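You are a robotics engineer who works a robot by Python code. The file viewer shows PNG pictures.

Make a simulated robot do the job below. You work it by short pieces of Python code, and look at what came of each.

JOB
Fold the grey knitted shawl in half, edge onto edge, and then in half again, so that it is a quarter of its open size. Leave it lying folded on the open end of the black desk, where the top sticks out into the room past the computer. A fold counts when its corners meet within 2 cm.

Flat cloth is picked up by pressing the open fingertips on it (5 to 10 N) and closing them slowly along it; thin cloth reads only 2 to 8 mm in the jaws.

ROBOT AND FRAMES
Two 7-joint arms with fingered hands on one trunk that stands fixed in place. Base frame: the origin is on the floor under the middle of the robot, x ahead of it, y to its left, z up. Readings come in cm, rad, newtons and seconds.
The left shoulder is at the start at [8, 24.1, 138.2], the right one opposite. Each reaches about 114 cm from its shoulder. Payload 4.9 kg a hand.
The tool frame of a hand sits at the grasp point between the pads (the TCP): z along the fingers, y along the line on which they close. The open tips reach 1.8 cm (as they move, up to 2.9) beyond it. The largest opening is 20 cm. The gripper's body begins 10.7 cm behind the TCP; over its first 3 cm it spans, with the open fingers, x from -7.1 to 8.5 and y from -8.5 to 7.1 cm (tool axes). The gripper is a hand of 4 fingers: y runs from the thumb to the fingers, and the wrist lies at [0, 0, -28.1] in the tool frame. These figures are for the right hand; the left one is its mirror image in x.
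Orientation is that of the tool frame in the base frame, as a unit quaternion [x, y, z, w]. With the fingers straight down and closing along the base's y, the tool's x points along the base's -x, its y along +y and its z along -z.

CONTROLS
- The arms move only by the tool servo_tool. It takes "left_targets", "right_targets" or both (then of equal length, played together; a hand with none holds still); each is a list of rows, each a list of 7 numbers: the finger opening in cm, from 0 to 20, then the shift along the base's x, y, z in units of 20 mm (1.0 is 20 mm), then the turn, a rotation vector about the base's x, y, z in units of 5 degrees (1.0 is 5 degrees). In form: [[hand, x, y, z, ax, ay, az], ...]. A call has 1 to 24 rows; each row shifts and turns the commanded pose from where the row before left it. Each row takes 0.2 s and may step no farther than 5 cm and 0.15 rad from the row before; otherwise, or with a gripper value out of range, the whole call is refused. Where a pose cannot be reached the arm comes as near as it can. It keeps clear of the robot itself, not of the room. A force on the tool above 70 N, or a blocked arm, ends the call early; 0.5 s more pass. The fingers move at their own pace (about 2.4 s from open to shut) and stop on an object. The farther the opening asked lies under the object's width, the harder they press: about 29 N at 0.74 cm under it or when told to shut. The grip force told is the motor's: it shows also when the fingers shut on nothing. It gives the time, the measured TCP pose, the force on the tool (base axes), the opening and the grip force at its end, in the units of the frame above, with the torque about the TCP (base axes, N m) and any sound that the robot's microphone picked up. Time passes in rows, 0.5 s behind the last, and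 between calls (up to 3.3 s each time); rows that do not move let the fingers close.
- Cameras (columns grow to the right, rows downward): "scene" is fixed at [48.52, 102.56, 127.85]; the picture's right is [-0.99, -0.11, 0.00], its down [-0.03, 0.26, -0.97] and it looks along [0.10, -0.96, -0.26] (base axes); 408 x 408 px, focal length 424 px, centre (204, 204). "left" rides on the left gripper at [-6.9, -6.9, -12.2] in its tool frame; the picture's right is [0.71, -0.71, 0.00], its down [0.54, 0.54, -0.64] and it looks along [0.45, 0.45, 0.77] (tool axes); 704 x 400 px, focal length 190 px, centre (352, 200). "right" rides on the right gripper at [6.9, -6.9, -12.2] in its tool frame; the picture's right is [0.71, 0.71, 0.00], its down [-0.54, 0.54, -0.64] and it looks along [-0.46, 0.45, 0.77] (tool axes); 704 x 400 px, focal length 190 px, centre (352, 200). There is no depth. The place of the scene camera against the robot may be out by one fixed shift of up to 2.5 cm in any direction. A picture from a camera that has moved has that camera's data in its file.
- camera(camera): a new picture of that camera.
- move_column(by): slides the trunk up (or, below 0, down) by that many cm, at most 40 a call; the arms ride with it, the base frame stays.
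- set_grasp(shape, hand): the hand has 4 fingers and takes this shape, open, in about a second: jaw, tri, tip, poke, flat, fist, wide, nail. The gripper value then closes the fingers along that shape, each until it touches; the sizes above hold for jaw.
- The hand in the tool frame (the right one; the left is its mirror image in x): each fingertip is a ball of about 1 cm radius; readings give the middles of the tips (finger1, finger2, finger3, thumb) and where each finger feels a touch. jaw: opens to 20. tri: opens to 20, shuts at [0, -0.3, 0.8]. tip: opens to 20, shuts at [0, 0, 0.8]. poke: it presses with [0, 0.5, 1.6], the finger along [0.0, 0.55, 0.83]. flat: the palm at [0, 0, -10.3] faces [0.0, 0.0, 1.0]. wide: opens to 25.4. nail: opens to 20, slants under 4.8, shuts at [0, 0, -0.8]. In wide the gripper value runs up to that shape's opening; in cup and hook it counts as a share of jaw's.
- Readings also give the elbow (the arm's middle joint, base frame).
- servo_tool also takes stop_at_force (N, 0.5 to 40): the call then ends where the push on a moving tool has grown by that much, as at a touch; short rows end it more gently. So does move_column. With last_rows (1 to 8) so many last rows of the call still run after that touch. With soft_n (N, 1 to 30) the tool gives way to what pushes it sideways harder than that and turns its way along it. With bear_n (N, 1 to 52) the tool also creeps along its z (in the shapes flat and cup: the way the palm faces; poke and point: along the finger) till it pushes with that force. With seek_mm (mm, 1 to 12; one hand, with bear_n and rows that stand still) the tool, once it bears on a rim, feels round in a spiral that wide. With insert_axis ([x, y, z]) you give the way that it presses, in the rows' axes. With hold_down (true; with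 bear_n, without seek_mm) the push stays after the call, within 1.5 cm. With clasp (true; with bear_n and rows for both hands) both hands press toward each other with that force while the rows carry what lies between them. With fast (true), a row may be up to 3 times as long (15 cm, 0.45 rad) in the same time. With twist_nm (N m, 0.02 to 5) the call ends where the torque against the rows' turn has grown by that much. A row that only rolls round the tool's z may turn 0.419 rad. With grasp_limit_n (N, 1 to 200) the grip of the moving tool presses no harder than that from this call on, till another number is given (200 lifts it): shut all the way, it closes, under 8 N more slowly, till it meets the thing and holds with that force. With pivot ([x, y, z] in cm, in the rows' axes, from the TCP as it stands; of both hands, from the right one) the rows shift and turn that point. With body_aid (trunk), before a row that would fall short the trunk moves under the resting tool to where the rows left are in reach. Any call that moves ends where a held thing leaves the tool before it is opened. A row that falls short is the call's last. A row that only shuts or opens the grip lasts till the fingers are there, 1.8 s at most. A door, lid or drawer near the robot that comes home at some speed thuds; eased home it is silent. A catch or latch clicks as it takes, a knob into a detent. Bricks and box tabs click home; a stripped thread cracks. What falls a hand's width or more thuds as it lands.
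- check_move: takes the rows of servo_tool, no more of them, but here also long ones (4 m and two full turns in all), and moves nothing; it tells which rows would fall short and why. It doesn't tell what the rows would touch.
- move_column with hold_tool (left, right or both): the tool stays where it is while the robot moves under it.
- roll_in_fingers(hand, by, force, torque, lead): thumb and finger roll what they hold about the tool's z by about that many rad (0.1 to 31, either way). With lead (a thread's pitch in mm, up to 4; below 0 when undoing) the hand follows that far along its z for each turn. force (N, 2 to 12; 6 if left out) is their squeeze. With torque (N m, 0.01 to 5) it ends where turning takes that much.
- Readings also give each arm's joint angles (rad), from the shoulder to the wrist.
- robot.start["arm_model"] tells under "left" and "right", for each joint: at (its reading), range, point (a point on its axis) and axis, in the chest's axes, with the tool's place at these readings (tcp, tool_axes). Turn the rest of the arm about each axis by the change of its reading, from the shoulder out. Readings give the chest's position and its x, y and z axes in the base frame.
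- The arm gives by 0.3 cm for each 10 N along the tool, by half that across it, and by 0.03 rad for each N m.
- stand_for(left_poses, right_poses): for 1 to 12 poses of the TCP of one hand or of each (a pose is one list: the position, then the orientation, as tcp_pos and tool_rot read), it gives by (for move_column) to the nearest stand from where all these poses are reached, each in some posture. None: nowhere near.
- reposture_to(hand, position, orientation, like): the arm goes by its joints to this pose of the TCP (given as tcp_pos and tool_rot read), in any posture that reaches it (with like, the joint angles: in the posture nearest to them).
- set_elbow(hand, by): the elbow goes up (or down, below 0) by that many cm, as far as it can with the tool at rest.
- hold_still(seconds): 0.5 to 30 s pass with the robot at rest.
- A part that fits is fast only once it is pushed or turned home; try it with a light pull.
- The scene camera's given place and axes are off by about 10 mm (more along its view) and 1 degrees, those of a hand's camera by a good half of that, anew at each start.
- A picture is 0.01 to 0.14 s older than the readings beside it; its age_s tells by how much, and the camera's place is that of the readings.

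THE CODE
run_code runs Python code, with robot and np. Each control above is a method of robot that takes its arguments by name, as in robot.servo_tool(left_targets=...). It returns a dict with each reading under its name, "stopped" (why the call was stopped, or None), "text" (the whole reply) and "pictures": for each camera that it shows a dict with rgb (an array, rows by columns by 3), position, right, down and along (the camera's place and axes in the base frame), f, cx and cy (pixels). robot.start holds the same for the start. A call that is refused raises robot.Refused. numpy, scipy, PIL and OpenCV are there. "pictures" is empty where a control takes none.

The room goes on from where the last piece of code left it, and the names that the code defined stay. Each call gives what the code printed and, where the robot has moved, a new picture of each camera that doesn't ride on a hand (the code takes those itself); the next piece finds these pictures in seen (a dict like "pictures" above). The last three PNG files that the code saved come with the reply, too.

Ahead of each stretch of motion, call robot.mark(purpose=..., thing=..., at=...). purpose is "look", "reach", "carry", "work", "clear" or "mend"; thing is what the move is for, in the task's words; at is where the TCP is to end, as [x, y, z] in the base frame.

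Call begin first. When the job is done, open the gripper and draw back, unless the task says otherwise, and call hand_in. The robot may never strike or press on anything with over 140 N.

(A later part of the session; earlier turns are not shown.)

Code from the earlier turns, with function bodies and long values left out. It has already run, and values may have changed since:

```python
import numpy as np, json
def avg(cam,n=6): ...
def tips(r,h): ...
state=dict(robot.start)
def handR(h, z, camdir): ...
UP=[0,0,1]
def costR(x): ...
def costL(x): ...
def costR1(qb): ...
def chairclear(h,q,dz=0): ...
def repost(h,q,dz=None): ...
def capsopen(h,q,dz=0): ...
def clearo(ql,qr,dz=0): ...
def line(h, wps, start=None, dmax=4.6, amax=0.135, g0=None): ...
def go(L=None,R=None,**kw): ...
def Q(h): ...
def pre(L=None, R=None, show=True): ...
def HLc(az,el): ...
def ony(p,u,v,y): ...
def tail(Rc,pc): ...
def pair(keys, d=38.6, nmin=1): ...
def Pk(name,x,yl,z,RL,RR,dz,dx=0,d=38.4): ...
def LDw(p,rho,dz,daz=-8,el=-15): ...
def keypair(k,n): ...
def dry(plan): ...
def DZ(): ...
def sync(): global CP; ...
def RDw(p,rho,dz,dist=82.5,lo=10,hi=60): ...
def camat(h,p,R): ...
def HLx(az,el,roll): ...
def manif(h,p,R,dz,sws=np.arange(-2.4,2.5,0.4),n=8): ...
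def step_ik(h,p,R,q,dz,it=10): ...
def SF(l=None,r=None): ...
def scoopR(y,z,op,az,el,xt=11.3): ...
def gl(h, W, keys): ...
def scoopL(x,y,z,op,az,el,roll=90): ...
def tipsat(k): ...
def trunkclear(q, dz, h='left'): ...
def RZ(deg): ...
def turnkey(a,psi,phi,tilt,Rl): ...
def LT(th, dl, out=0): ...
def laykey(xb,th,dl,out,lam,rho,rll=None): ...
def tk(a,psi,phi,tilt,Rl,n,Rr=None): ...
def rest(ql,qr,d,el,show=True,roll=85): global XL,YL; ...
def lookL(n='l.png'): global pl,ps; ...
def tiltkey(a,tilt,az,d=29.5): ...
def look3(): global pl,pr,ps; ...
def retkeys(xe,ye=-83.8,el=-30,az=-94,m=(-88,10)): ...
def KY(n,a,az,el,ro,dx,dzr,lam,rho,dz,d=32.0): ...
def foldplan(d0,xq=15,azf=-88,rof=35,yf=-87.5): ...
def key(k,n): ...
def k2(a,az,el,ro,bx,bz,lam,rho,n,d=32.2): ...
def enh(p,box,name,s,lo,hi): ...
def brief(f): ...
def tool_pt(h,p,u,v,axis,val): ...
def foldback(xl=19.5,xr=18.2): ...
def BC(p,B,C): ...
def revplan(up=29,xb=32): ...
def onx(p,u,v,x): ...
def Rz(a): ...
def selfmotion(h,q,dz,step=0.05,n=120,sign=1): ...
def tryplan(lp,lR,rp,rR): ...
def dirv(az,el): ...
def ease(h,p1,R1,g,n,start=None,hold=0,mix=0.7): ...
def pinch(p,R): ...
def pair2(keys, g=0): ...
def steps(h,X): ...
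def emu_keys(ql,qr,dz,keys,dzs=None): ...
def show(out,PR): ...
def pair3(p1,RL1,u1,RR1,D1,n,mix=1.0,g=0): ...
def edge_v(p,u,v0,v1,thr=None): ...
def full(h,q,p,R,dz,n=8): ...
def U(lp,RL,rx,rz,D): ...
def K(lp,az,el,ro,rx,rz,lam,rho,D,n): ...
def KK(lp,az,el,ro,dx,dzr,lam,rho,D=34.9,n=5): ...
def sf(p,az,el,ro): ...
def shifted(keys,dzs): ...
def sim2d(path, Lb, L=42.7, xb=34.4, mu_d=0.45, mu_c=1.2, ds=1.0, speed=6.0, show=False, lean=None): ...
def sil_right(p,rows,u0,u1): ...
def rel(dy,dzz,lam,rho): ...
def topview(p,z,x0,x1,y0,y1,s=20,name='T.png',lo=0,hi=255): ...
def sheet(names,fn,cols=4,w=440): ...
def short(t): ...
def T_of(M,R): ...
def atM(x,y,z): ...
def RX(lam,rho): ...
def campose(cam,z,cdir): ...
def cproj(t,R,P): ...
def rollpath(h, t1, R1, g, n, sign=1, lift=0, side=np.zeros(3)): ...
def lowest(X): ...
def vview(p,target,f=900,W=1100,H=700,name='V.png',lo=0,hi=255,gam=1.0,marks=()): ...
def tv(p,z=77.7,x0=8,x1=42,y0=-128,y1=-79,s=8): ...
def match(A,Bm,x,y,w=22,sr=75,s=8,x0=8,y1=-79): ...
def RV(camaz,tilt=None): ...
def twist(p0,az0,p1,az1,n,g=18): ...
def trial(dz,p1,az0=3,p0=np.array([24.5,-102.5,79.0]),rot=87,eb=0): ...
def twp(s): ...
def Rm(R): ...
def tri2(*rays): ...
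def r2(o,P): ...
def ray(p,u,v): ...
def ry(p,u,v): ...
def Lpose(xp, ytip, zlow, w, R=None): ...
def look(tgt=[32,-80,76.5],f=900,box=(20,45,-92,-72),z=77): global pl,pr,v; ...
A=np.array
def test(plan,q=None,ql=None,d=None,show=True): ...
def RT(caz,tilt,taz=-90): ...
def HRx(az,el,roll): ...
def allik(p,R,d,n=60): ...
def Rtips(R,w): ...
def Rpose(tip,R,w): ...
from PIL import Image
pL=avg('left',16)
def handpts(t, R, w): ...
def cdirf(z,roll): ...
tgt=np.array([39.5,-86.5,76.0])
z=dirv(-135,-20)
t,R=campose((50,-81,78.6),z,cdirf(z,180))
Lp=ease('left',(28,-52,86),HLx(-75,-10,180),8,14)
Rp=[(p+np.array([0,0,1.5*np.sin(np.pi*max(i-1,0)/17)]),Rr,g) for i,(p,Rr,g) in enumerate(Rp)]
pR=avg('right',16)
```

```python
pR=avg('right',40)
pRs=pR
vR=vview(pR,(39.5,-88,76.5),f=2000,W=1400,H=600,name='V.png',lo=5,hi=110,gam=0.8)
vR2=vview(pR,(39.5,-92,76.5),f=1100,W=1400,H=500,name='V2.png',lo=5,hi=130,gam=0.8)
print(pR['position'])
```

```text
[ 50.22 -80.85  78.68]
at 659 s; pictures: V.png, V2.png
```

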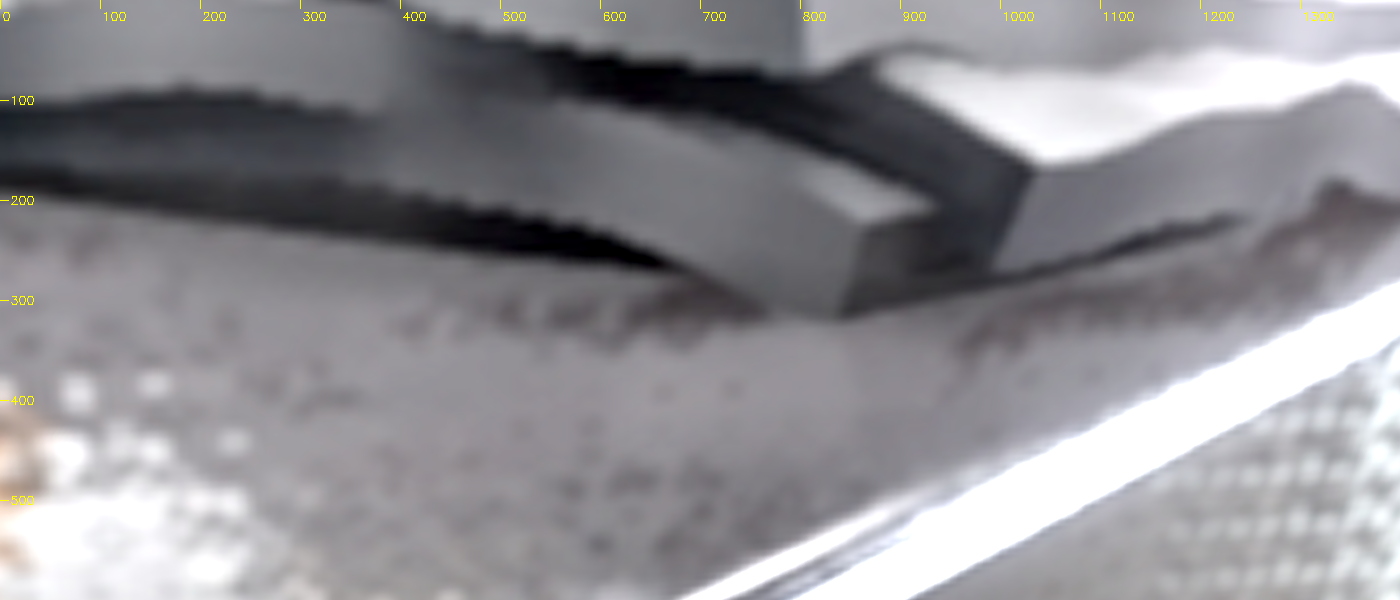

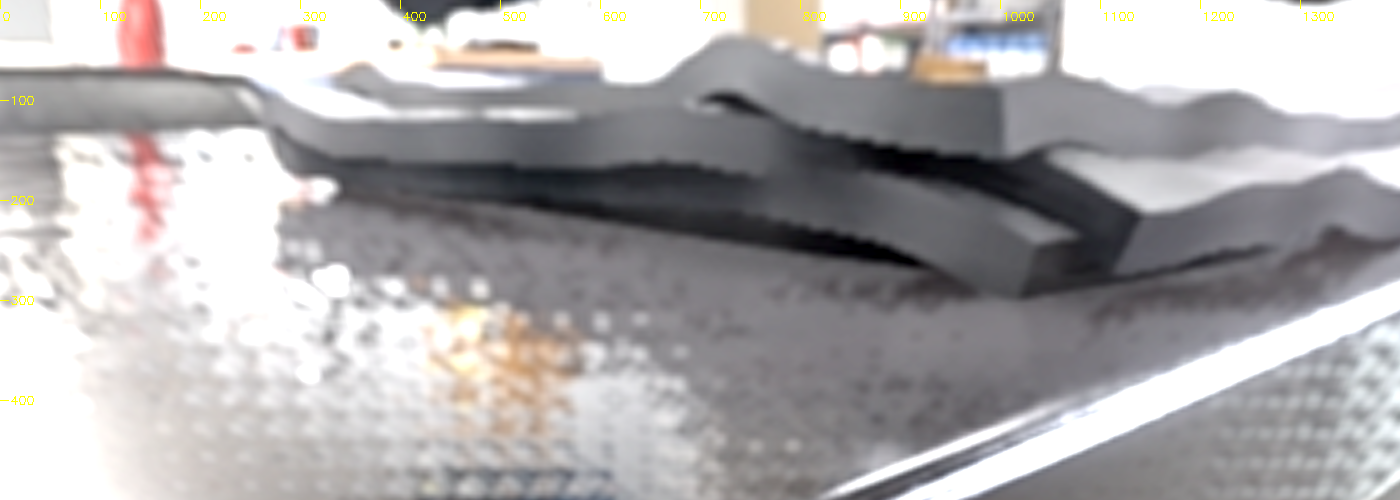

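```python
def onzp(q,u,v,z):
    c=np.array(q['position']); d=np.array(q['along'])+(u-q['cx'])/q['f']*np.array(q['right'])+(v-q['cy'])/q['f']*np.array(q['down'])
    return c+d*(z-c[2])/d[2]
for z in (75.4,75.6,75.8):
    print('z',z)
    for n,(u,v) in dict(Cbot=(840,320),T3bot=(992,272),Bvis=(680,270),B2=(400,240),B3=(0,193)).items():
        print('  ',n,onzp(vR,u,v,z).round(2))
```

```text
z 75.4
   Cbot [ 34.3  -89.91  75.4 ]
   T3bot [ 30.86 -90.    75.4 ]
   Bvis [ 32.6  -92.86  75.4 ]
   B2 [ 32.5  -96.98  75.4 ]
   B3 [  32.  -105.1   75.4]
z 75.6
   Cbot [ 35.27 -89.36  75.6 ]
   T3bot [ 32.04 -89.44  75.6 ]
   Bvis [ 33.67 -92.13  75.6 ]
   B2 [ 33.58 -95.99  75.6 ]
   B3 [  33.11 -103.62   75.6 ]
z 75.8
   Cbot [ 36.24 -88.8   75.8 ]
   T3bot [ 33.22 -88.89  75.8 ]
   Bvis [ 34.75 -91.4   75.8 ]
   B2 [ 34.66 -95.01  75.8 ]
   B3 [  34.22 -102.14   75.8 ]
at 659 s; pictures: none, as the robot has not moved
```

```python
vR3=vview(pRs,(39.5,-87,76.5),f=1500,W=1400,H=700,name='V.png',lo=0,hi=220,gam=0.7)
for z in (76.2,76.35,76.5,76.6):
    print('z',z)
    for n,(u,v) in dict(Cbot=(840,320),T3bot=(992,272),Bvis=(680,270),B2=(400,240),B3=(0,193)).items():
        print('  ',n,onzp(vR,u,v,z).round(2))
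    print('   edge',onzp(vR3,450,640,z).round(2),onzp(vR3,900,420,z).round(2),onzp(vR3,1390,190,z).round(2))
def az(q,u,v):
    d=np.array(q['along'])+(u-q['cx'])/q['f']*np.array(q['right'])+(v-q['cy'])/q['f']*np.array(q['down'])
    return np.degrees(np.arctan2(d[1],d[0])),np.degrees(np.arctan2(d[2],np.hypot(d[0],d[1])))
for n,(u,v) in dict(Ctop=(718,279),Cbot=(706,349),T3top=(847,240),T3bot=(815,313),T4top=(671,78),T4bot=(678,168)).items(): print(n,np.round(az(vR3,u,v),2))
```

```text
z 76.2
   Cbot [ 38.18 -87.7   76.2 ]
   T3bot [ 35.58 -87.77  76.2 ]
   Bvis [ 36.89 -89.93  76.2 ]
   B2 [ 36.83 -93.04  76.2 ]
   B3 [ 36.45 -99.18  76.2 ]
   edge [ 45.17 -85.06  76.2 ] [ 39.91 -85.03  76.2 ] [ 10.52 -84.47  76.2 ]
z 76.35
   Cbot [ 38.91 -87.29  76.35]
   T3bot [ 36.47 -87.35  76.35]
   Bvis [ 37.7  -89.38  76.35]
   B2 [ 37.64 -92.31  76.35]
   B3 [ 37.28 -98.08  76.35]
   edge [ 45.47 -84.8   76.35] [ 40.53 -84.78  76.35] [ 12.92 -84.25  76.35]
z 76.5
   Cbot [ 39.64 -86.87  76.5 ]
   T3bot [ 37.35 -86.93  76.5 ]
   Bvis [ 38.51 -88.83  76.5 ]
   B2 [ 38.45 -91.57  76.5 ]
   B3 [ 38.11 -96.97  76.5 ]
   edge [ 45.78 -84.55  76.5 ] [ 41.15 -84.53  76.5 ] [ 15.32 -84.03  76.5 ]
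z 76.6
   Cbot [ 40.12 -86.59  76.6 ]
   T3bot [ 37.94 -86.65  76.6 ]
   Bvis [ 39.04 -88.47  76.6 ]
   B2 [ 38.99 -91.08  76.6 ]
   B3 [ 38.67 -96.23  76.6 ]
   edge [ 45.98 -84.38  76.6 ] [ 41.57 -84.36  76.6 ] [ 16.92 -83.89  76.6 ]
Ctop [-150.85   -7.29]
Cbot [-150.39   -9.97]
T3top [-155.77   -5.78]
T3bot [-154.59   -8.57]
T4top [-149.07    0.27]
T4bot [-149.32   -3.09]
at 659 s; pictures: V.png
```

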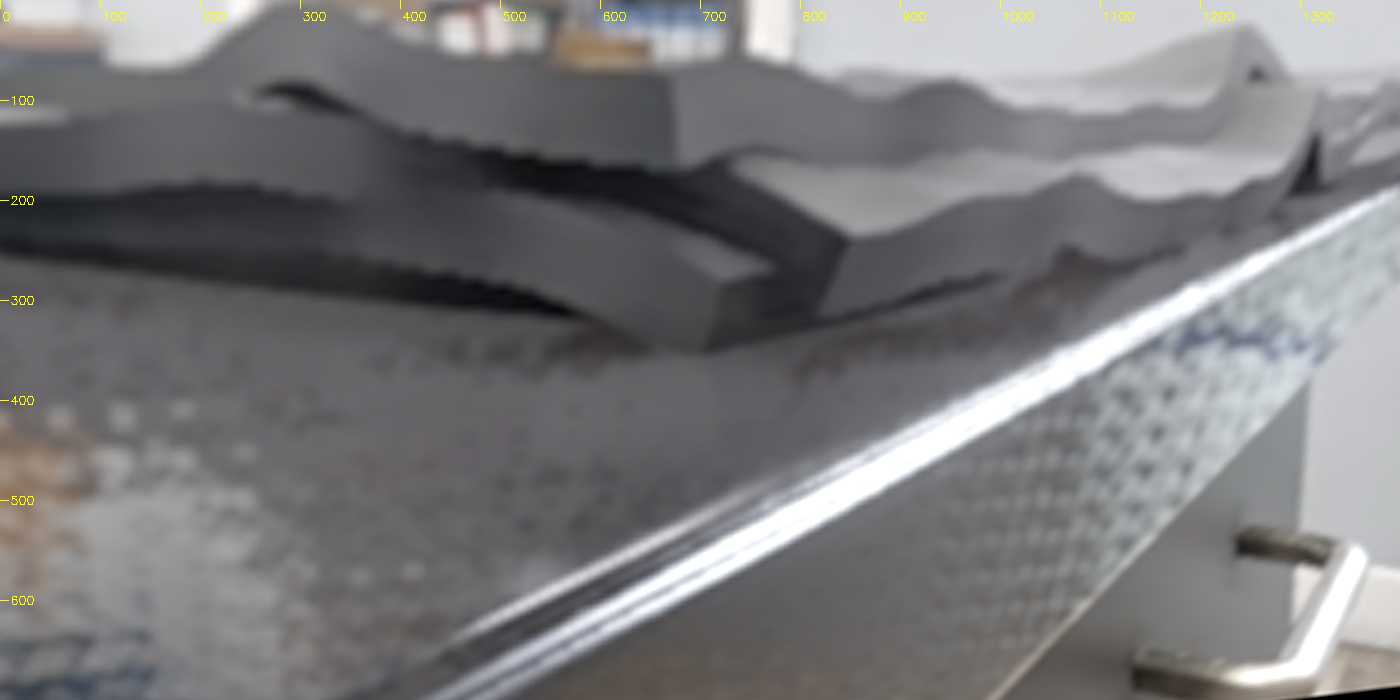

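```python
tgt=np.array([39,-87.5,76.5])
for cam,az_,el,roll in [((50,-90,79.3),-150,-20,180),((49,-90,79.3),-145,-20,180),((51,-91,79.3),-150,-15,180),((50,-91,79.3),-145,-20,190),((50,-92,79.3),-150,-20,190)]:
    z=dirv(az_,el); t,R=campose(cam,z,cdirf(z,roll))
    hp=handpts(t,R,5)
    lowf=min(hp[:-1],key=lambda a:a[0][2]-a[1])
    d=R.T@(tgt-np.array(cam)); a=d@[-0.46,0.45,0.77]; u=352+190*(d@[.71,.71,0])/a; v=200+190*(d@[-.54,.54,-.64])/a
    print(cam,az_,el,roll,'tcp',t.round(1),'wrist',(t-28.1*z).round(0),'lowf',lowf[0].round(1),lowf[1],'px',round(u),round(v))
    Rp=ease('right',t,R,5,7)
    pre(None,Rp)
pS=avg('scene',8); Image.fromarray(pS['rgb'][130:240,190:370]).resize((1440,880),Image.BICUBIC).save('S.png')
pL=avg('left',8); vview(pL,(48,-82,80),f=1200,W=1200,H=700,name='V.png',lo=0,hi=240,gam=0.7); print(pL['position'])
```

```text
(50, -90, 79.3) -150 -20 180 tcp [ 37.2 -97.4  84.3] wrist [ 60. -84.  94.] lowf [ 45.7 -98.3  81.5] 1.3 px 140 50
left 7 [-0.31  1.23 -1.61  2.05 -0.06 -1.08  0.56] e0.00 (0.52, 4) [47.  7. 87.]
right 7 [ 1.2   1.8  -2.32  1.    1.26 -1.91  1.45] e0.05 (0.1, 6) [ 27. -65. 109.]
clear (np.float64(4.6), 'fo', 'sh') | every row is in reach
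(49, -90, 79.3) -145 -20 180 tcp [ 36.9 -98.5  84.3] wrist [ 59. -83.  94.] lowf [ 45.4 -98.7  81.5] 1.3 px 81 29
left 7 [-0.31  1.23 -1.61  2.05 -0.06 -1.08  0.56] e0.00 (0.52, 4) [47.  7. 87.]
right 7 [ 1.24  1.83 -2.32  1.09  1.23 -1.85  1.45] e0.05 (0.15, 6) [ 25. -65. 111.]
clear (np.float64(4.6), 'fo', 'sh') | every row is in reach
(51, -91, 79.3) -150 -15 180 tcp [ 38.6 -98.2  85.6] wrist [ 62. -85.  93.] lowf [ 46.8 -99.2  82.1] 1.3 px 97 26
left 7 [-0.31  1.23 -1.61  2.05 -0.06 -1.08  0.56] e0.00 (0.52, 4) [47.  7. 87.]
right 7 [ 1.13  1.77 -2.37  0.89  1.22 -1.93  1.39] e0.05 (0.07, 6) [ 29. -64. 108.]
clear (np.float64(4.1), 'palm', 'up') | every row is in reach
(50, -91, 79.3) -145 -20 190 tcp [ 36.9 -98.1  84.2] wrist [ 59. -83.  94.] lowf [ 40.5 -90.6  80.6] 1.3 px 95 93
left 7 [-0.31  1.23 -1.61  2.05 -0.06 -1.08  0.56] e0.00 (0.52, 4) [47.  7. 87.]
right 7 [ 1.24  1.83 -2.3   1.1   1.21 -1.86  1.63] e0.05 (0.14, 6) [ 25. -65. 111.]
clear (np.float64(4.6), 'fo', 'sh') | every row is in reach
(50, -92, 79.3) -150 -20 190 tcp [ 36.4 -97.9  84.2] wrist [ 59. -85.  94.] lowf [ 40.5 -90.8  80.6] 1.3 px 100 96
left 7 [-0.31  1.23 -1.61  2.05 -0.06 -1.08  0.56] e0.00 (0.52, 4) [47.  7. 87.]
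right 7 [ 1.22  1.8  -2.3   1.01  1.24 -1.91  1.62] e0.04 (0.1, 6) [ 26. -65. 109.]
clear (np.float64(4.6), 'fo', 'sh') | every row is in reach
[ 24.75 -38.73  78.39]
at 659 s; pictures: scene, S.png, V.png
```

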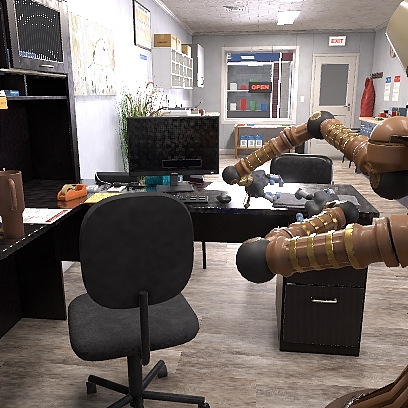

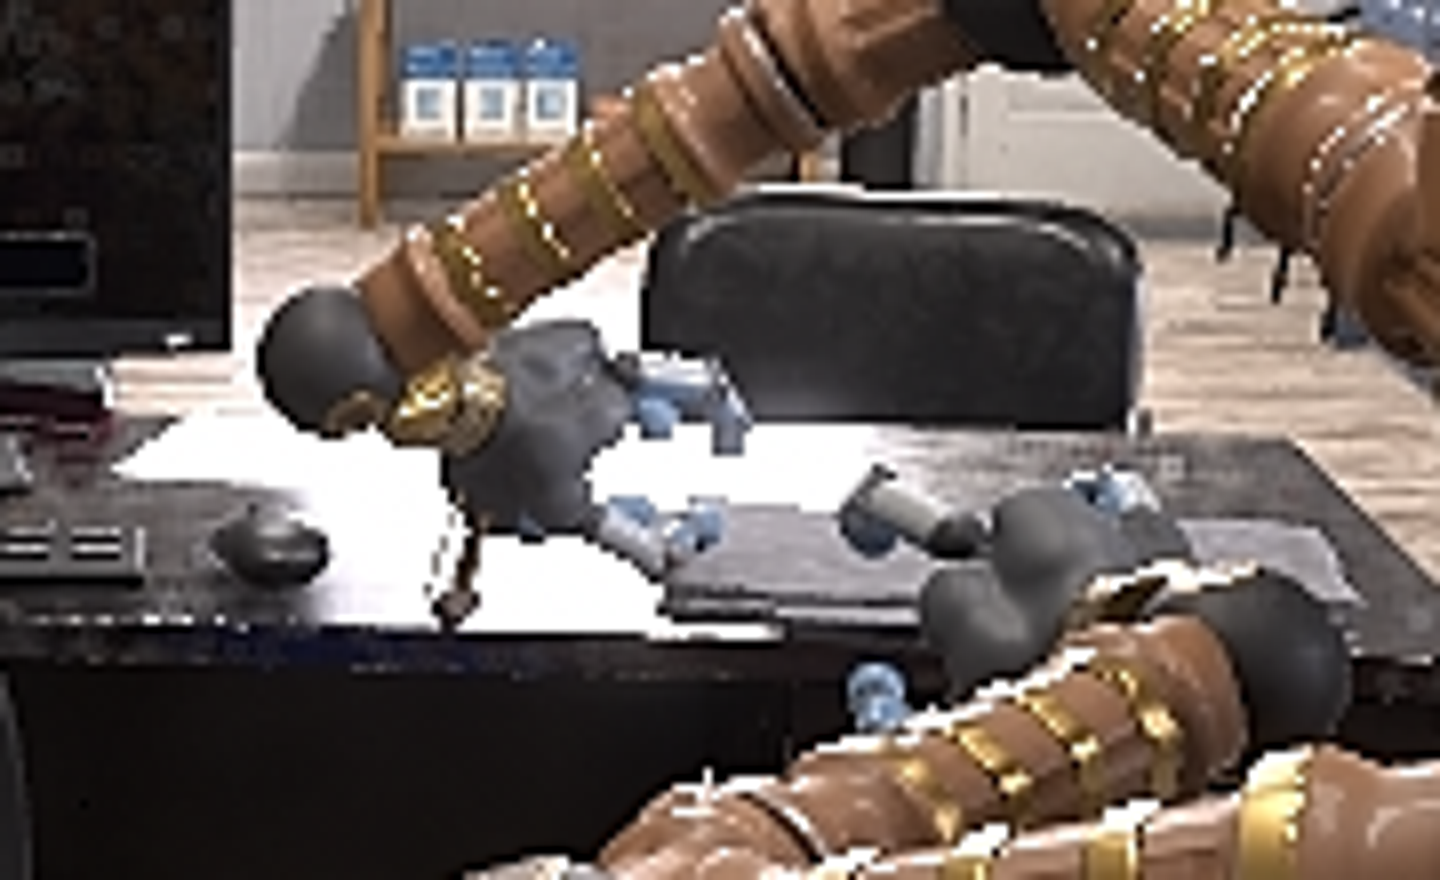

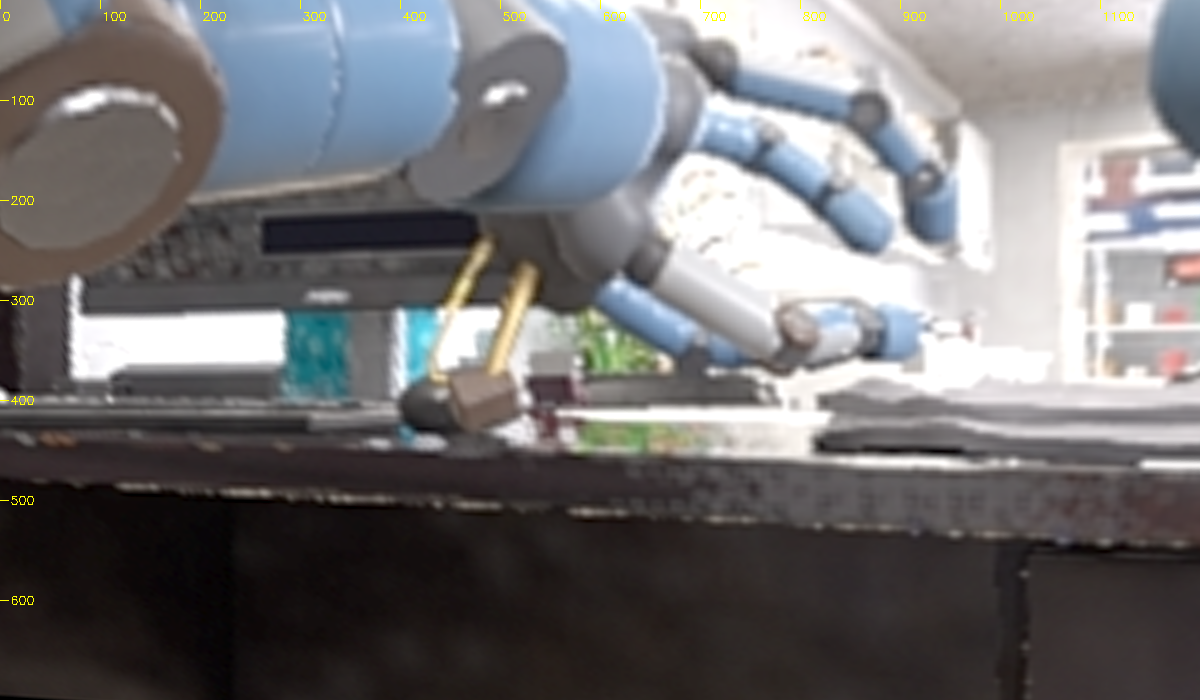

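```python
z=dirv(-145,-20); t,R=campose((50,-91,79.35),z,cdirf(z,190))
Rp=ease('right',t,R,5,8)
Rp=[(p+np.array([0,0,0.7*np.sin(np.pi*(i+1)/8)**0.7 if i<7 else 0]),Rr,g) for i,(p,Rr,g) in enumerate(Rp)]
robot.mark(purpose='look',thing='corners of the grey knitted shawl',at=[float(v) for v in t])
r=go(None,Rp,stop_at_force=6)
pRs2=avg('right',40)
vS=vview(pRs2,(39.5,-88.5,77.2),f=1700,W=1400,H=650,name='V.png',lo=5,hi=120,gam=0.8)
Image.fromarray(pRs2['rgb']).resize((1408,800),Image.BICUBIC).save('R.png')
print(pRs2['position'])
```

```text
t 662.4 stopped None dz -35.4
  left [28.17, -52.03, 86.1] q [-0.31  1.23 -1.62  2.05 -0.07 -1.07  0.56] el [46.84, 7.19, 87.83] w 7.97 gf 0.0 F [0.3, 0.8, 0.4]
  right [36.87, -98.18, 84.33] q [ 1.25  1.82 -2.29  1.1   1.2  -1.86  1.63] el [24.61, -64.89, 111.16] w 4.99 gf 0.2 F [0.7, 0.3, -0.9]
   ["right joints allow a turn about the tool's z of: [1.396, -4.538]", 'stops so far: 1']
[ 49.95 -91.11  79.43]
at 662 s; pictures: scene, V.png, R.png
```

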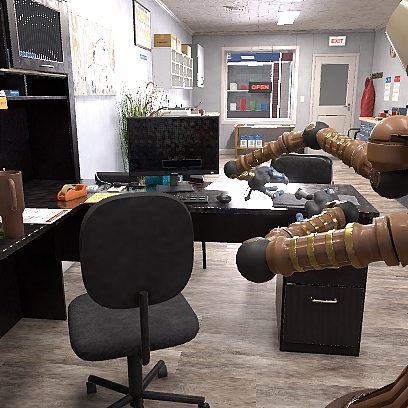

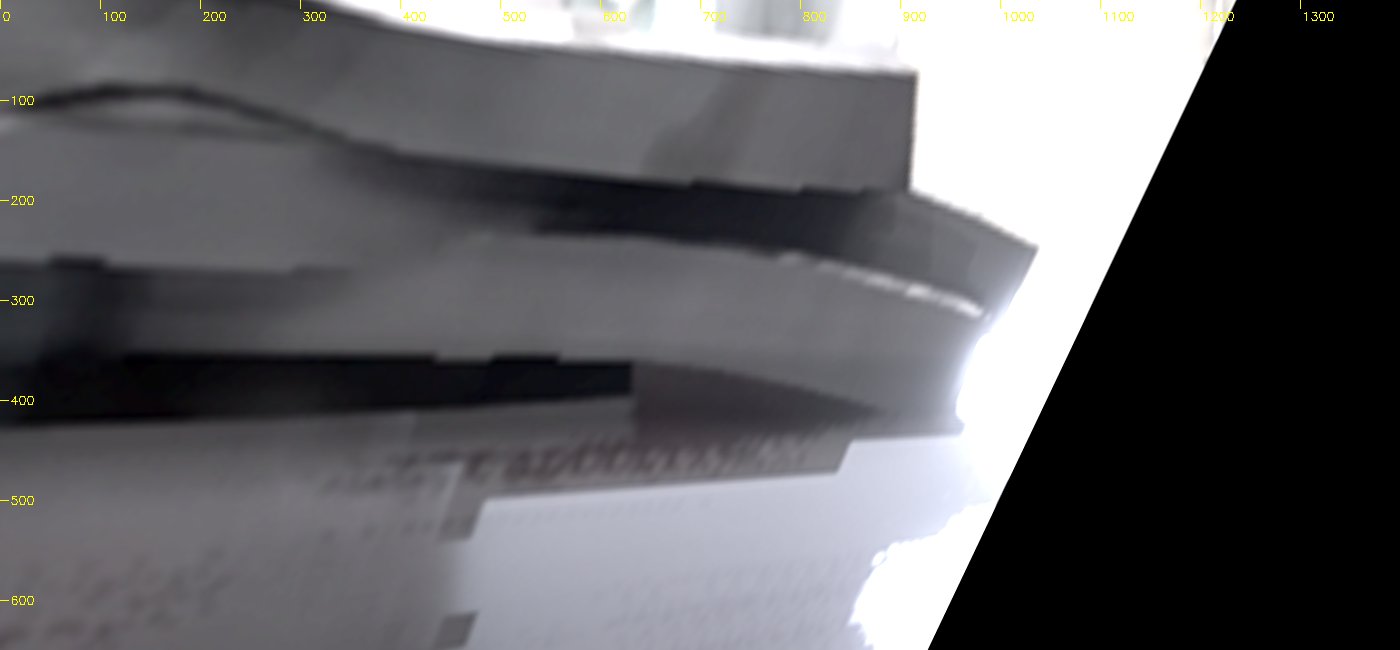

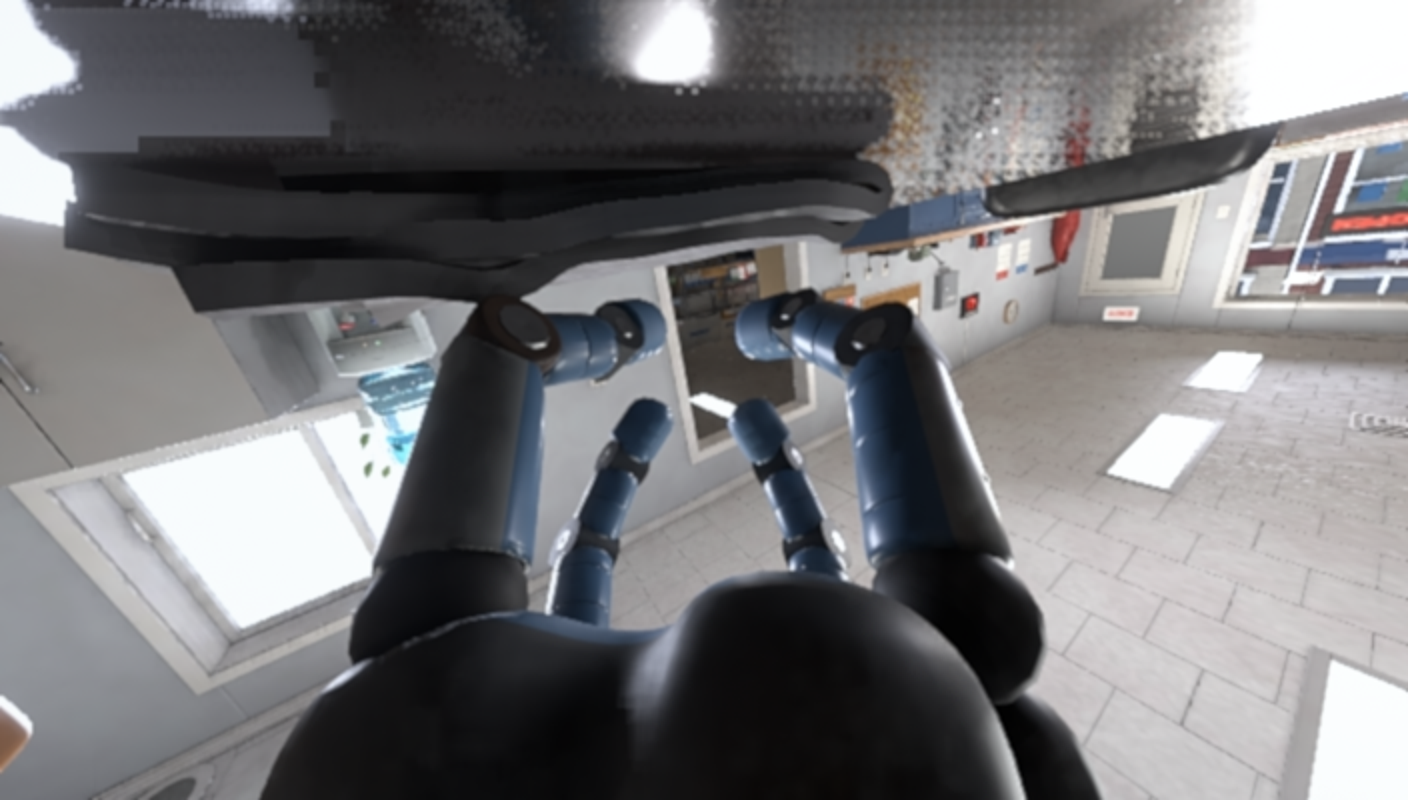

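```python
def rq(q,u,v):
    c=np.array(q['position']); d=np.array(q['along'])+(u-q['cx'])/q['f']*np.array(q['right'])+(v-q['cy'])/q['f']*np.array(q['down']); return c,d/np.linalg.norm(d)
def tri(rs):
    M=np.zeros((3,3));b=np.zeros(3)
    for c,d in rs:
        Pm=np.eye(3)-np.outer(d,d);M+=Pm;b+=Pm@c
    x=np.linalg.solve(M,b);return x.round(2),[round(float(np.linalg.norm(np.cross(x-c,d))),2) for c,d in rs]
for n,a,b in [('Ctop',(718,279),(985,316)),('Cbot',(706,349),(955,430)),('T3top',(847,240),(1039,246)),('T4top',(671,78),(917,71)),('T4bot',(678,168),(910,187))]:
    print(n,tri([rq(vR3,*a),rq(vS,*b)]))
for z in (76.4,76.5,76.6,76.7): print(z,'B',onzp(vS,631,394,z).round(2),'Bhem',onzp(vS,0,425,z).round(2),'C',onzp(vS,955,430,z).round(2))
vS2=vview(pRs2,(39.5,-98,77.2),f=750,W=1500,H=400,name='V.png',lo=5,hi=120,gam=0.8)
```

```text
Ctop (array([ 39.81, -86.65,  77.19]), [0.04, 0.04])
Cbot (array([ 39.75, -86.81,  76.51]), [0.05, 0.05])
T3top (array([ 38.99, -85.9 ,  77.49]), [0.05, 0.05])
T4top (array([ 39.72, -87.14,  78.78]), [0.04, 0.04])
T4bot (array([ 39.63, -87.13,  78.04]), [0.03, 0.03])
76.4 B [ 38.06 -88.66  76.4 ] Bhem [ 37.87 -93.03  76.4 ] C [ 39.57 -86.74  76.4 ]
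76.5 B [ 38.45 -88.74  76.5 ] Bhem [ 38.26 -92.97  76.5 ] C [ 39.91 -86.88  76.5 ]
76.6 B [ 38.84 -88.82  76.6 ] Bhem [ 38.66 -92.9   76.6 ] C [ 40.26 -87.03  76.6 ]
76.7 B [ 39.23 -88.9   76.7 ] Bhem [ 39.06 -92.84  76.7 ] C [ 40.6  -87.17  76.7 ]
at 662 s; pictures: V.png
```

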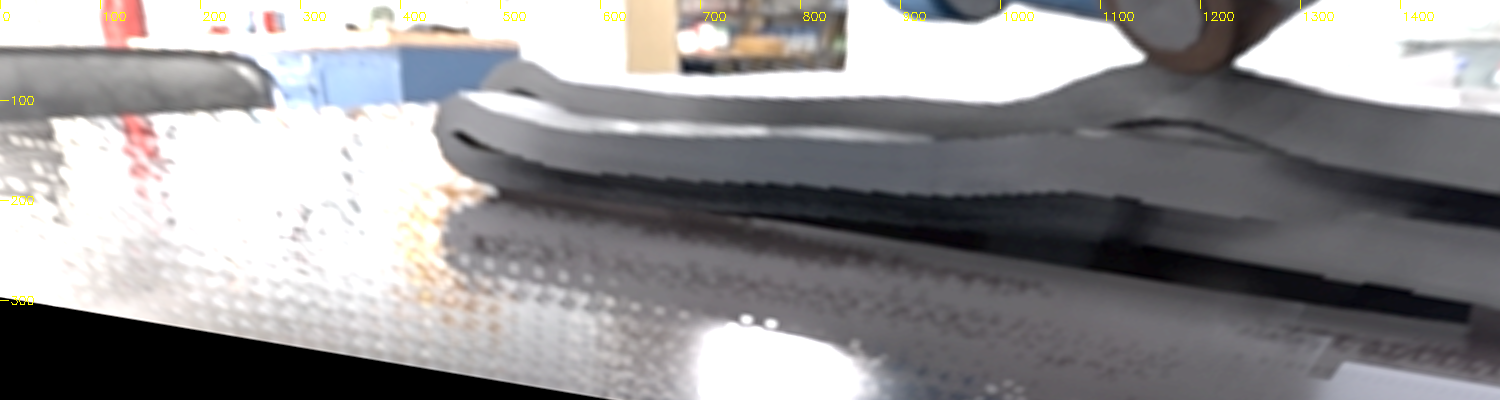

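```python
vS2=vview(pRs2,(39,-101,77.2),f=1900,W=1500,H=450,name='V.png',lo=5,hi=130,gam=0.8)
vS1=vview(pRs,(39,-101,77.2),f=3000,W=1500,H=450,name='V2.png',lo=5,hi=130,gam=0.8)
```

```text
at 662 s; pictures: V.png, V2.png
```

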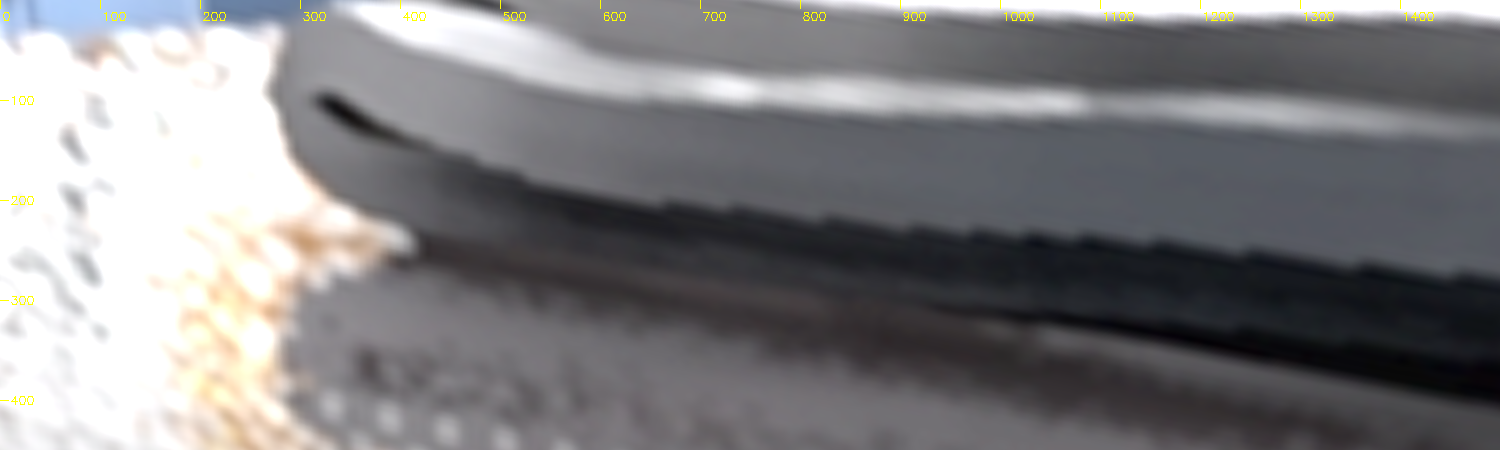

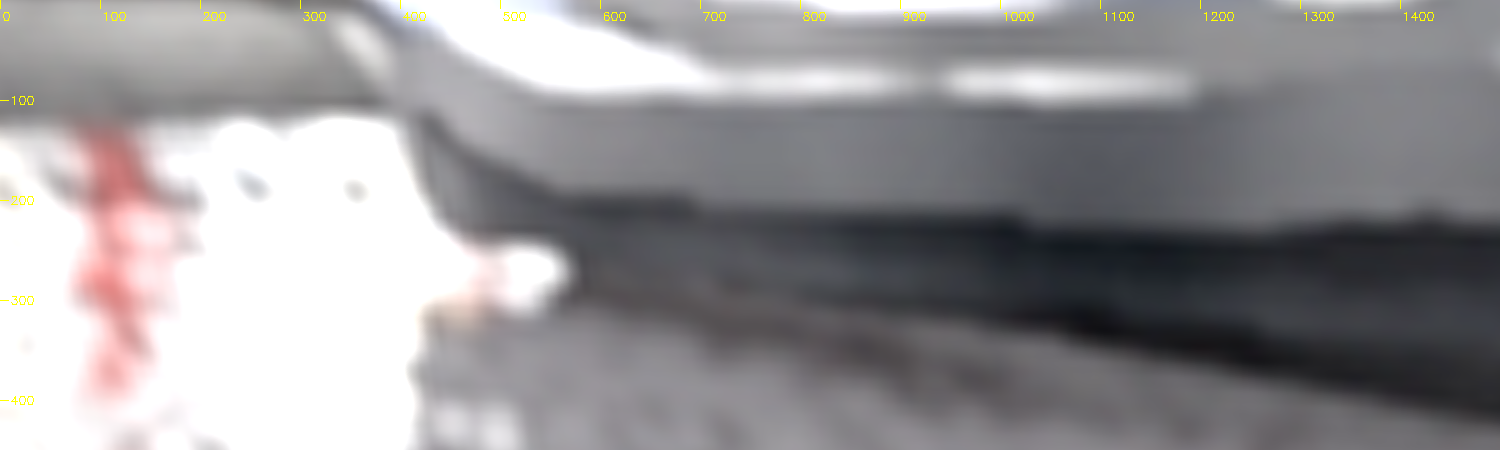

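```python
for z in (76.5,76.6,76.7):
    print(z,[onzp(vS2,u,v,z)[:2].round(1).tolist() for u,v in [(420,238),(600,263),(800,291),(1000,318),(1200,352),(1490,400)]])
# T3 lower/upper edges on x=40
def onxp(q,u,v,x):
    c,d=rq(q,u,v); return c+d*(x-c[0])/d[0]
for x in (39.5,40.0):
    print(x,'T3 bottom',[onxp(vS2,u,v,x)[1:].round(2).tolist() for u,v in [(400,142),(600,198),(800,220),(1000,237),(1200,252),(1490,277)]])
    print(x,'T3 top',[onxp(vS2,u,v,x)[1:].round(2).tolist() for u,v in [(400,45),(600,95),(800,107),(1000,113),(1200,118),(1490,137)]])
for x in (38.5,39,39.5):
    print(x,'C bottom',[onxp(vS2,u,v,x)[1:].round(2).tolist() for u,v in [(420,238),(600,263),(800,291),(1000,313),(1200,332),(1490,362)]])
print('loop hole',tri([rq(vS2,322,100),rq(vS1,425,125)]))
```

```text
76.5 [[38.4, -105.9], [38.2, -103.6], [38.0, -101.3], [37.9, -99.4], [37.9, -97.6], [38.0, -95.6]]
76.6 [[38.8, -105.4], [38.6, -103.1], [38.4, -101.0], [38.3, -99.1], [38.3, -97.4], [38.4, -95.4]]
76.7 [[39.2, -104.9], [39.0, -102.7], [38.8, -100.6], [38.7, -98.8], [38.7, -97.2], [38.8, -95.2]]
39.5 T3 bottom [[-104.77, 77.63], [-102.18, 77.36], [-100.06, 77.39], [-98.29, 77.45], [-96.81, 77.51], [-95.02, 77.57]]
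39.5 T3 top [[-104.73, 78.49], [-102.16, 78.19], [-100.06, 78.22], [-98.31, 78.28], [-96.84, 78.34], [-95.06, 78.35]]
40.0 T3 bottom [[-104.11, 77.71], [-101.65, 77.46], [-99.63, 77.49], [-97.95, 77.54], [-96.53, 77.6], [-94.83, 77.66]]
40.0 T3 top [[-104.08, 78.54], [-101.63, 78.25], [-99.63, 78.27], [-97.97, 78.34], [-96.56, 78.39], [-94.87, 78.4]]
38.5 C bottom [[-105.8, 76.53], [-103.25, 76.58], [-100.91, 76.62], [-98.97, 76.69], [-97.33, 76.78], [-95.36, 76.87]]
39 C bottom [[-105.16, 76.66], [-102.72, 76.7], [-100.48, 76.74], [-98.62, 76.81], [-97.06, 76.9], [-95.18, 76.98]]
39.5 C bottom [[-104.51, 76.78], [-102.19, 76.82], [-100.05, 76.86], [-98.28, 76.93], [-96.79, 77.01], [-94.99, 77.09]]
loop hole (array([  39.72, -105.63,   77.91]), [0.06, 0.06])
at 662 s; pictures: none, as the robot has not moved
```

```python
def tippose(tip,az_,el,w,roll=225):
    z=dirv(az_,el); R=handR('right',z,cdirf(z,roll)); r_=1+w/2
    T=[R@np.array([a*r_,b*r_,0.8]) for a,b in [(1,0),(0,1),(-1,0),(0,-1)]]
    i=int(np.argmin([v[2] for v in T])); t=np.array(tip,float)-T[i]
    return t,R,i,[(t+v).round(1).tolist() for v in T]
for az_,el in [(-140,-50),(-145,-45),(-150,-45)]:
    t,R,i,T=tippose((39.8,-102.3,79.6),az_,el,8)
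    cam=t+R@np.array([6.9,-6.9,-12.2]); d=R.T@(np.array([39.5,-86.5,77.5])-cam); a=d@[-0.46,0.45,0.77]; u=352+190*(d@[.71,.71,0])/a; v=200+190*(d@[-.54,.54,-.64])/a
    print(az_,el,t.round(1),i,T,'cam',cam.round(1),'px',round(u),round(v))
    Rp=ease('right',t,R,8,9)+[(t+A([0,0,-1.8]),R,8),(t+A([0,-2.4,-1.8]),R,8)]
    pre(None,Rp)
print(np.array(state['right_fingertips']))
```

```text
-140 -50 [  37.3 -104.4   83.4] 3 [[40.1, -108.6, 82.8], [33.9, -107.2, 86.0], [33.7, -100.9, 82.8], [39.8, -102.3, 79.6]] cam [  51.8 -101.3   88.3] px 57 220
left 11 [-0.31  1.23 -1.62  2.05 -0.07 -1.07  0.56] e0.00 (0.52, 4) [47.  7. 87.]
right 11 [ 1.36  1.76 -2.03  0.78  1.35 -1.57  1.84] e0.05 (0.15, 6) [ 21. -67. 109.]
clear (np.float64(4.8), 'fo', 'sh') | every row is in reach
-145 -45 [  37.4 -104.    83.7] 3 [[39.8, -108.4, 83.1], [34.0, -106.4, 86.7], [34.0, -100.2, 83.1], [39.8, -102.3, 79.6]] cam [  52.4 -101.9   87.4] px 83 235
left 11 [-0.31  1.23 -1.62  2.05 -0.07 -1.07  0.56] e0.00 (0.52, 4) [47.  7. 87.]
right 11 [ 1.28  1.73 -2.07  0.68  1.32 -1.63  1.89] e0.05 (0.15, 6) [ 24. -66. 107.]
clear (np.float64(4.8), 'fo', 'sh') | every row is in reach
-150 -45 [  37.2 -103.8   83.7] 3 [[39.2, -108.4, 83.1], [33.7, -105.8, 86.7], [34.2, -99.7, 83.1], [39.8, -102.3, 79.6]] cam [  52.4 -103.    87.4] px 109 236
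left 11 [-0.31  1.23 -1.62  2.05 -0.07 -1.07  0.56] e0.00 (0.52, 4) [47.  7. 87.]
right 11 [ 1.21  1.69 -2.08  0.51  1.33 -1.67  1.87] e0.05 (0.14, 6) [ 27. -65. 105.]
clear (np.float64(3.8), 'palm', 'up') | every row is in reach
[[ 3.43 -0.01  0.81]
 [ 0.03  3.38  0.82]
 [-3.39 -0.01  0.77]
 [-0.03 -3.5   0.76]]
at 662 s; pictures: scene
```

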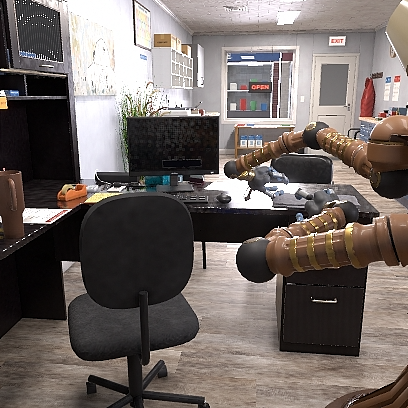

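```python
t,R,i,T=tippose((39.8,-102.3,79.4),-142,-48,8)
Rp=ease('right',t,R,8,9)
Rp=[(p+np.array([0,0,1.0*np.sin(np.pi*(k+1)/9)]),Rr,g) for k,(p,Rr,g) in enumerate(Rp)]
robot.mark(purpose='reach',thing='inner layers of the grey knitted shawl',at=[float(v) for v in t])
r=go(None,Rp)
print(tips(state,'right').round(2))
pR=avg('right',12); pH=pR
Image.fromarray(pR['rgb']).resize((1408,800),Image.BICUBIC).save('R.png')
topview(pR,77.6,26,46,-112,-82,s=30,name='T.png',lo=10,hi=200)
print(pR['position'])
```

```text
t 664.7 stopped None dz -35.8
  left [28.18, -52.03, 86.1] q [-0.31  1.24 -1.61  2.05 -0.06 -1.08  0.56] el [46.78, 7.23, 87.67] w 7.97 gf 0.0 F [0.4, -0.5, 0.6]
  right [37.35, -104.27, 83.15] q [ 1.39  1.8  -2.03  0.91  1.35 -1.63  1.95] el [19.61, -66.6, 110.5] w 8.01 gf 0.1 F [0.6, -0.2, -0.2]
   ["right joints allow a turn about the tool's z of: [1.047, -4.887]", 'stops so far: 1']
[[  39.99 -108.56   82.58]
 [  34.1  -106.88   85.94]
 [  33.84 -100.64   82.59]
 [  39.89 -102.28   79.15]]
[  51.91 -101.31   87.58]
at 665 s; pictures: scene, R.png, T.png
```

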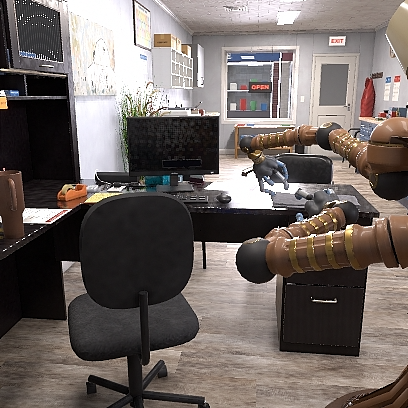

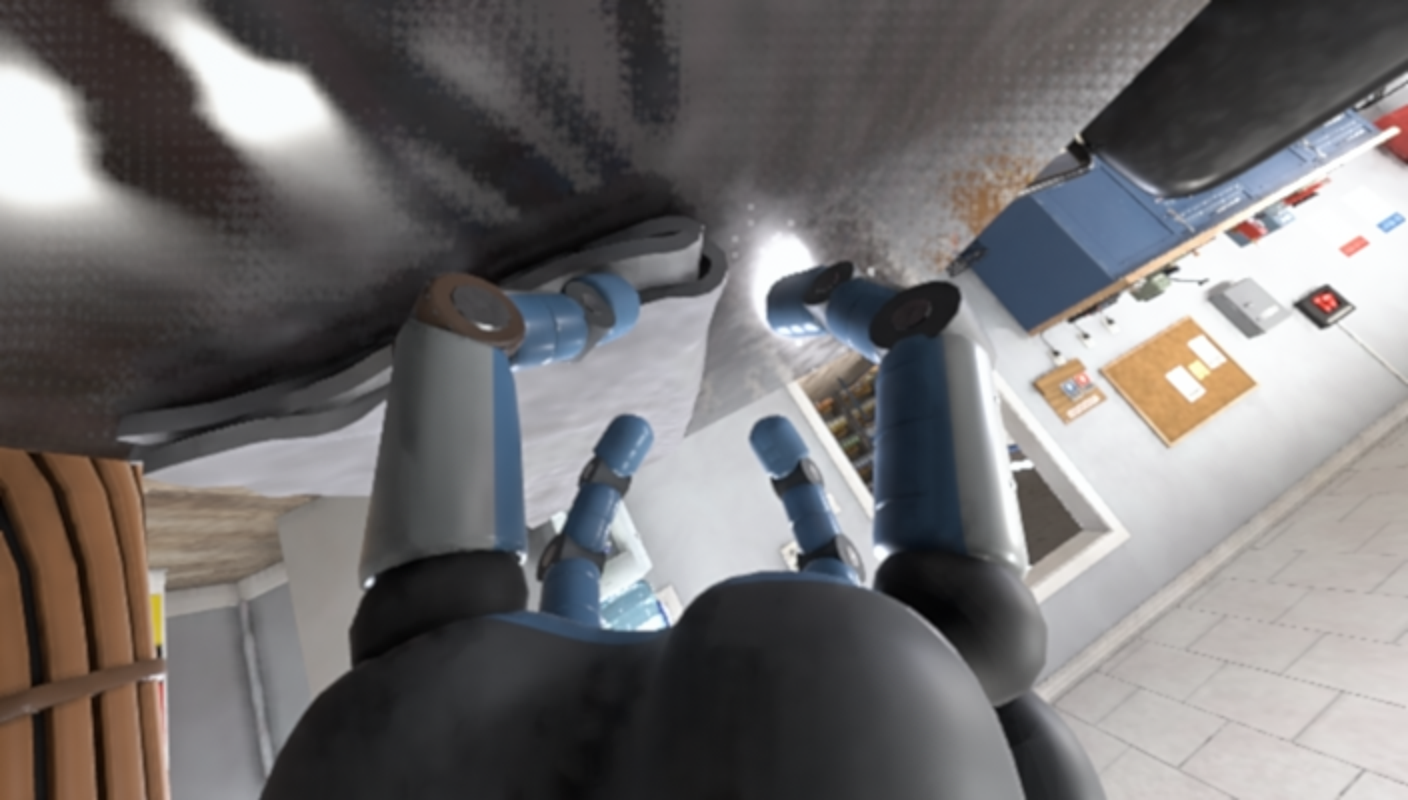

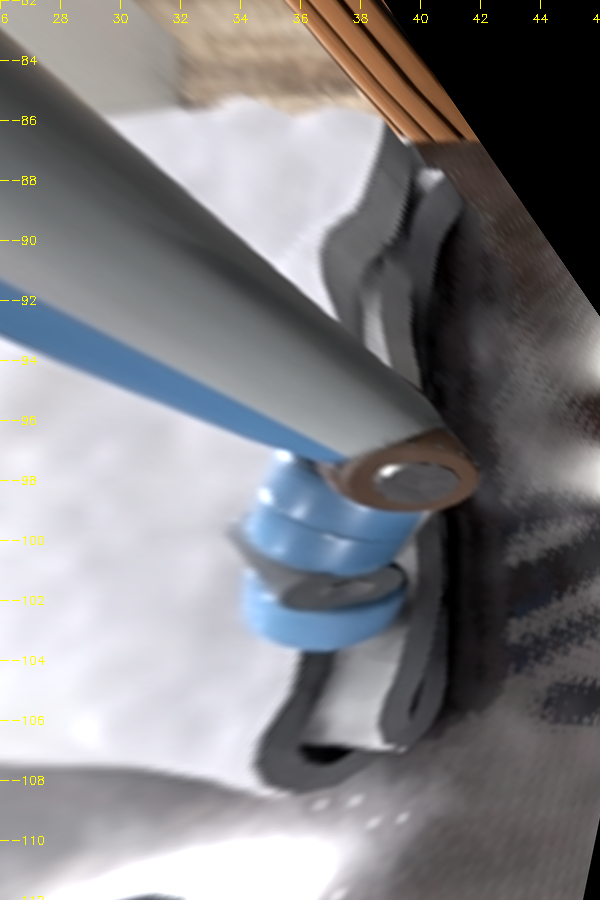

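```python
pL=avg('left',12)
T=tips(state,'right')
vl=vview(pL,(40,-95,79),f=3000,W=1200,H=700,name='V.png',lo=0,hi=255,gam=0.8,marks=list(T))
vr=vview(pH,T[3],f=1500,W=1100,H=700,name='V2.png',lo=0,hi=220,gam=0.8,marks=list(T))
print(pL['position'])
```

```text
[ 24.76 -38.74  78.39]
at 665 s; pictures: V.png, V2.png
```

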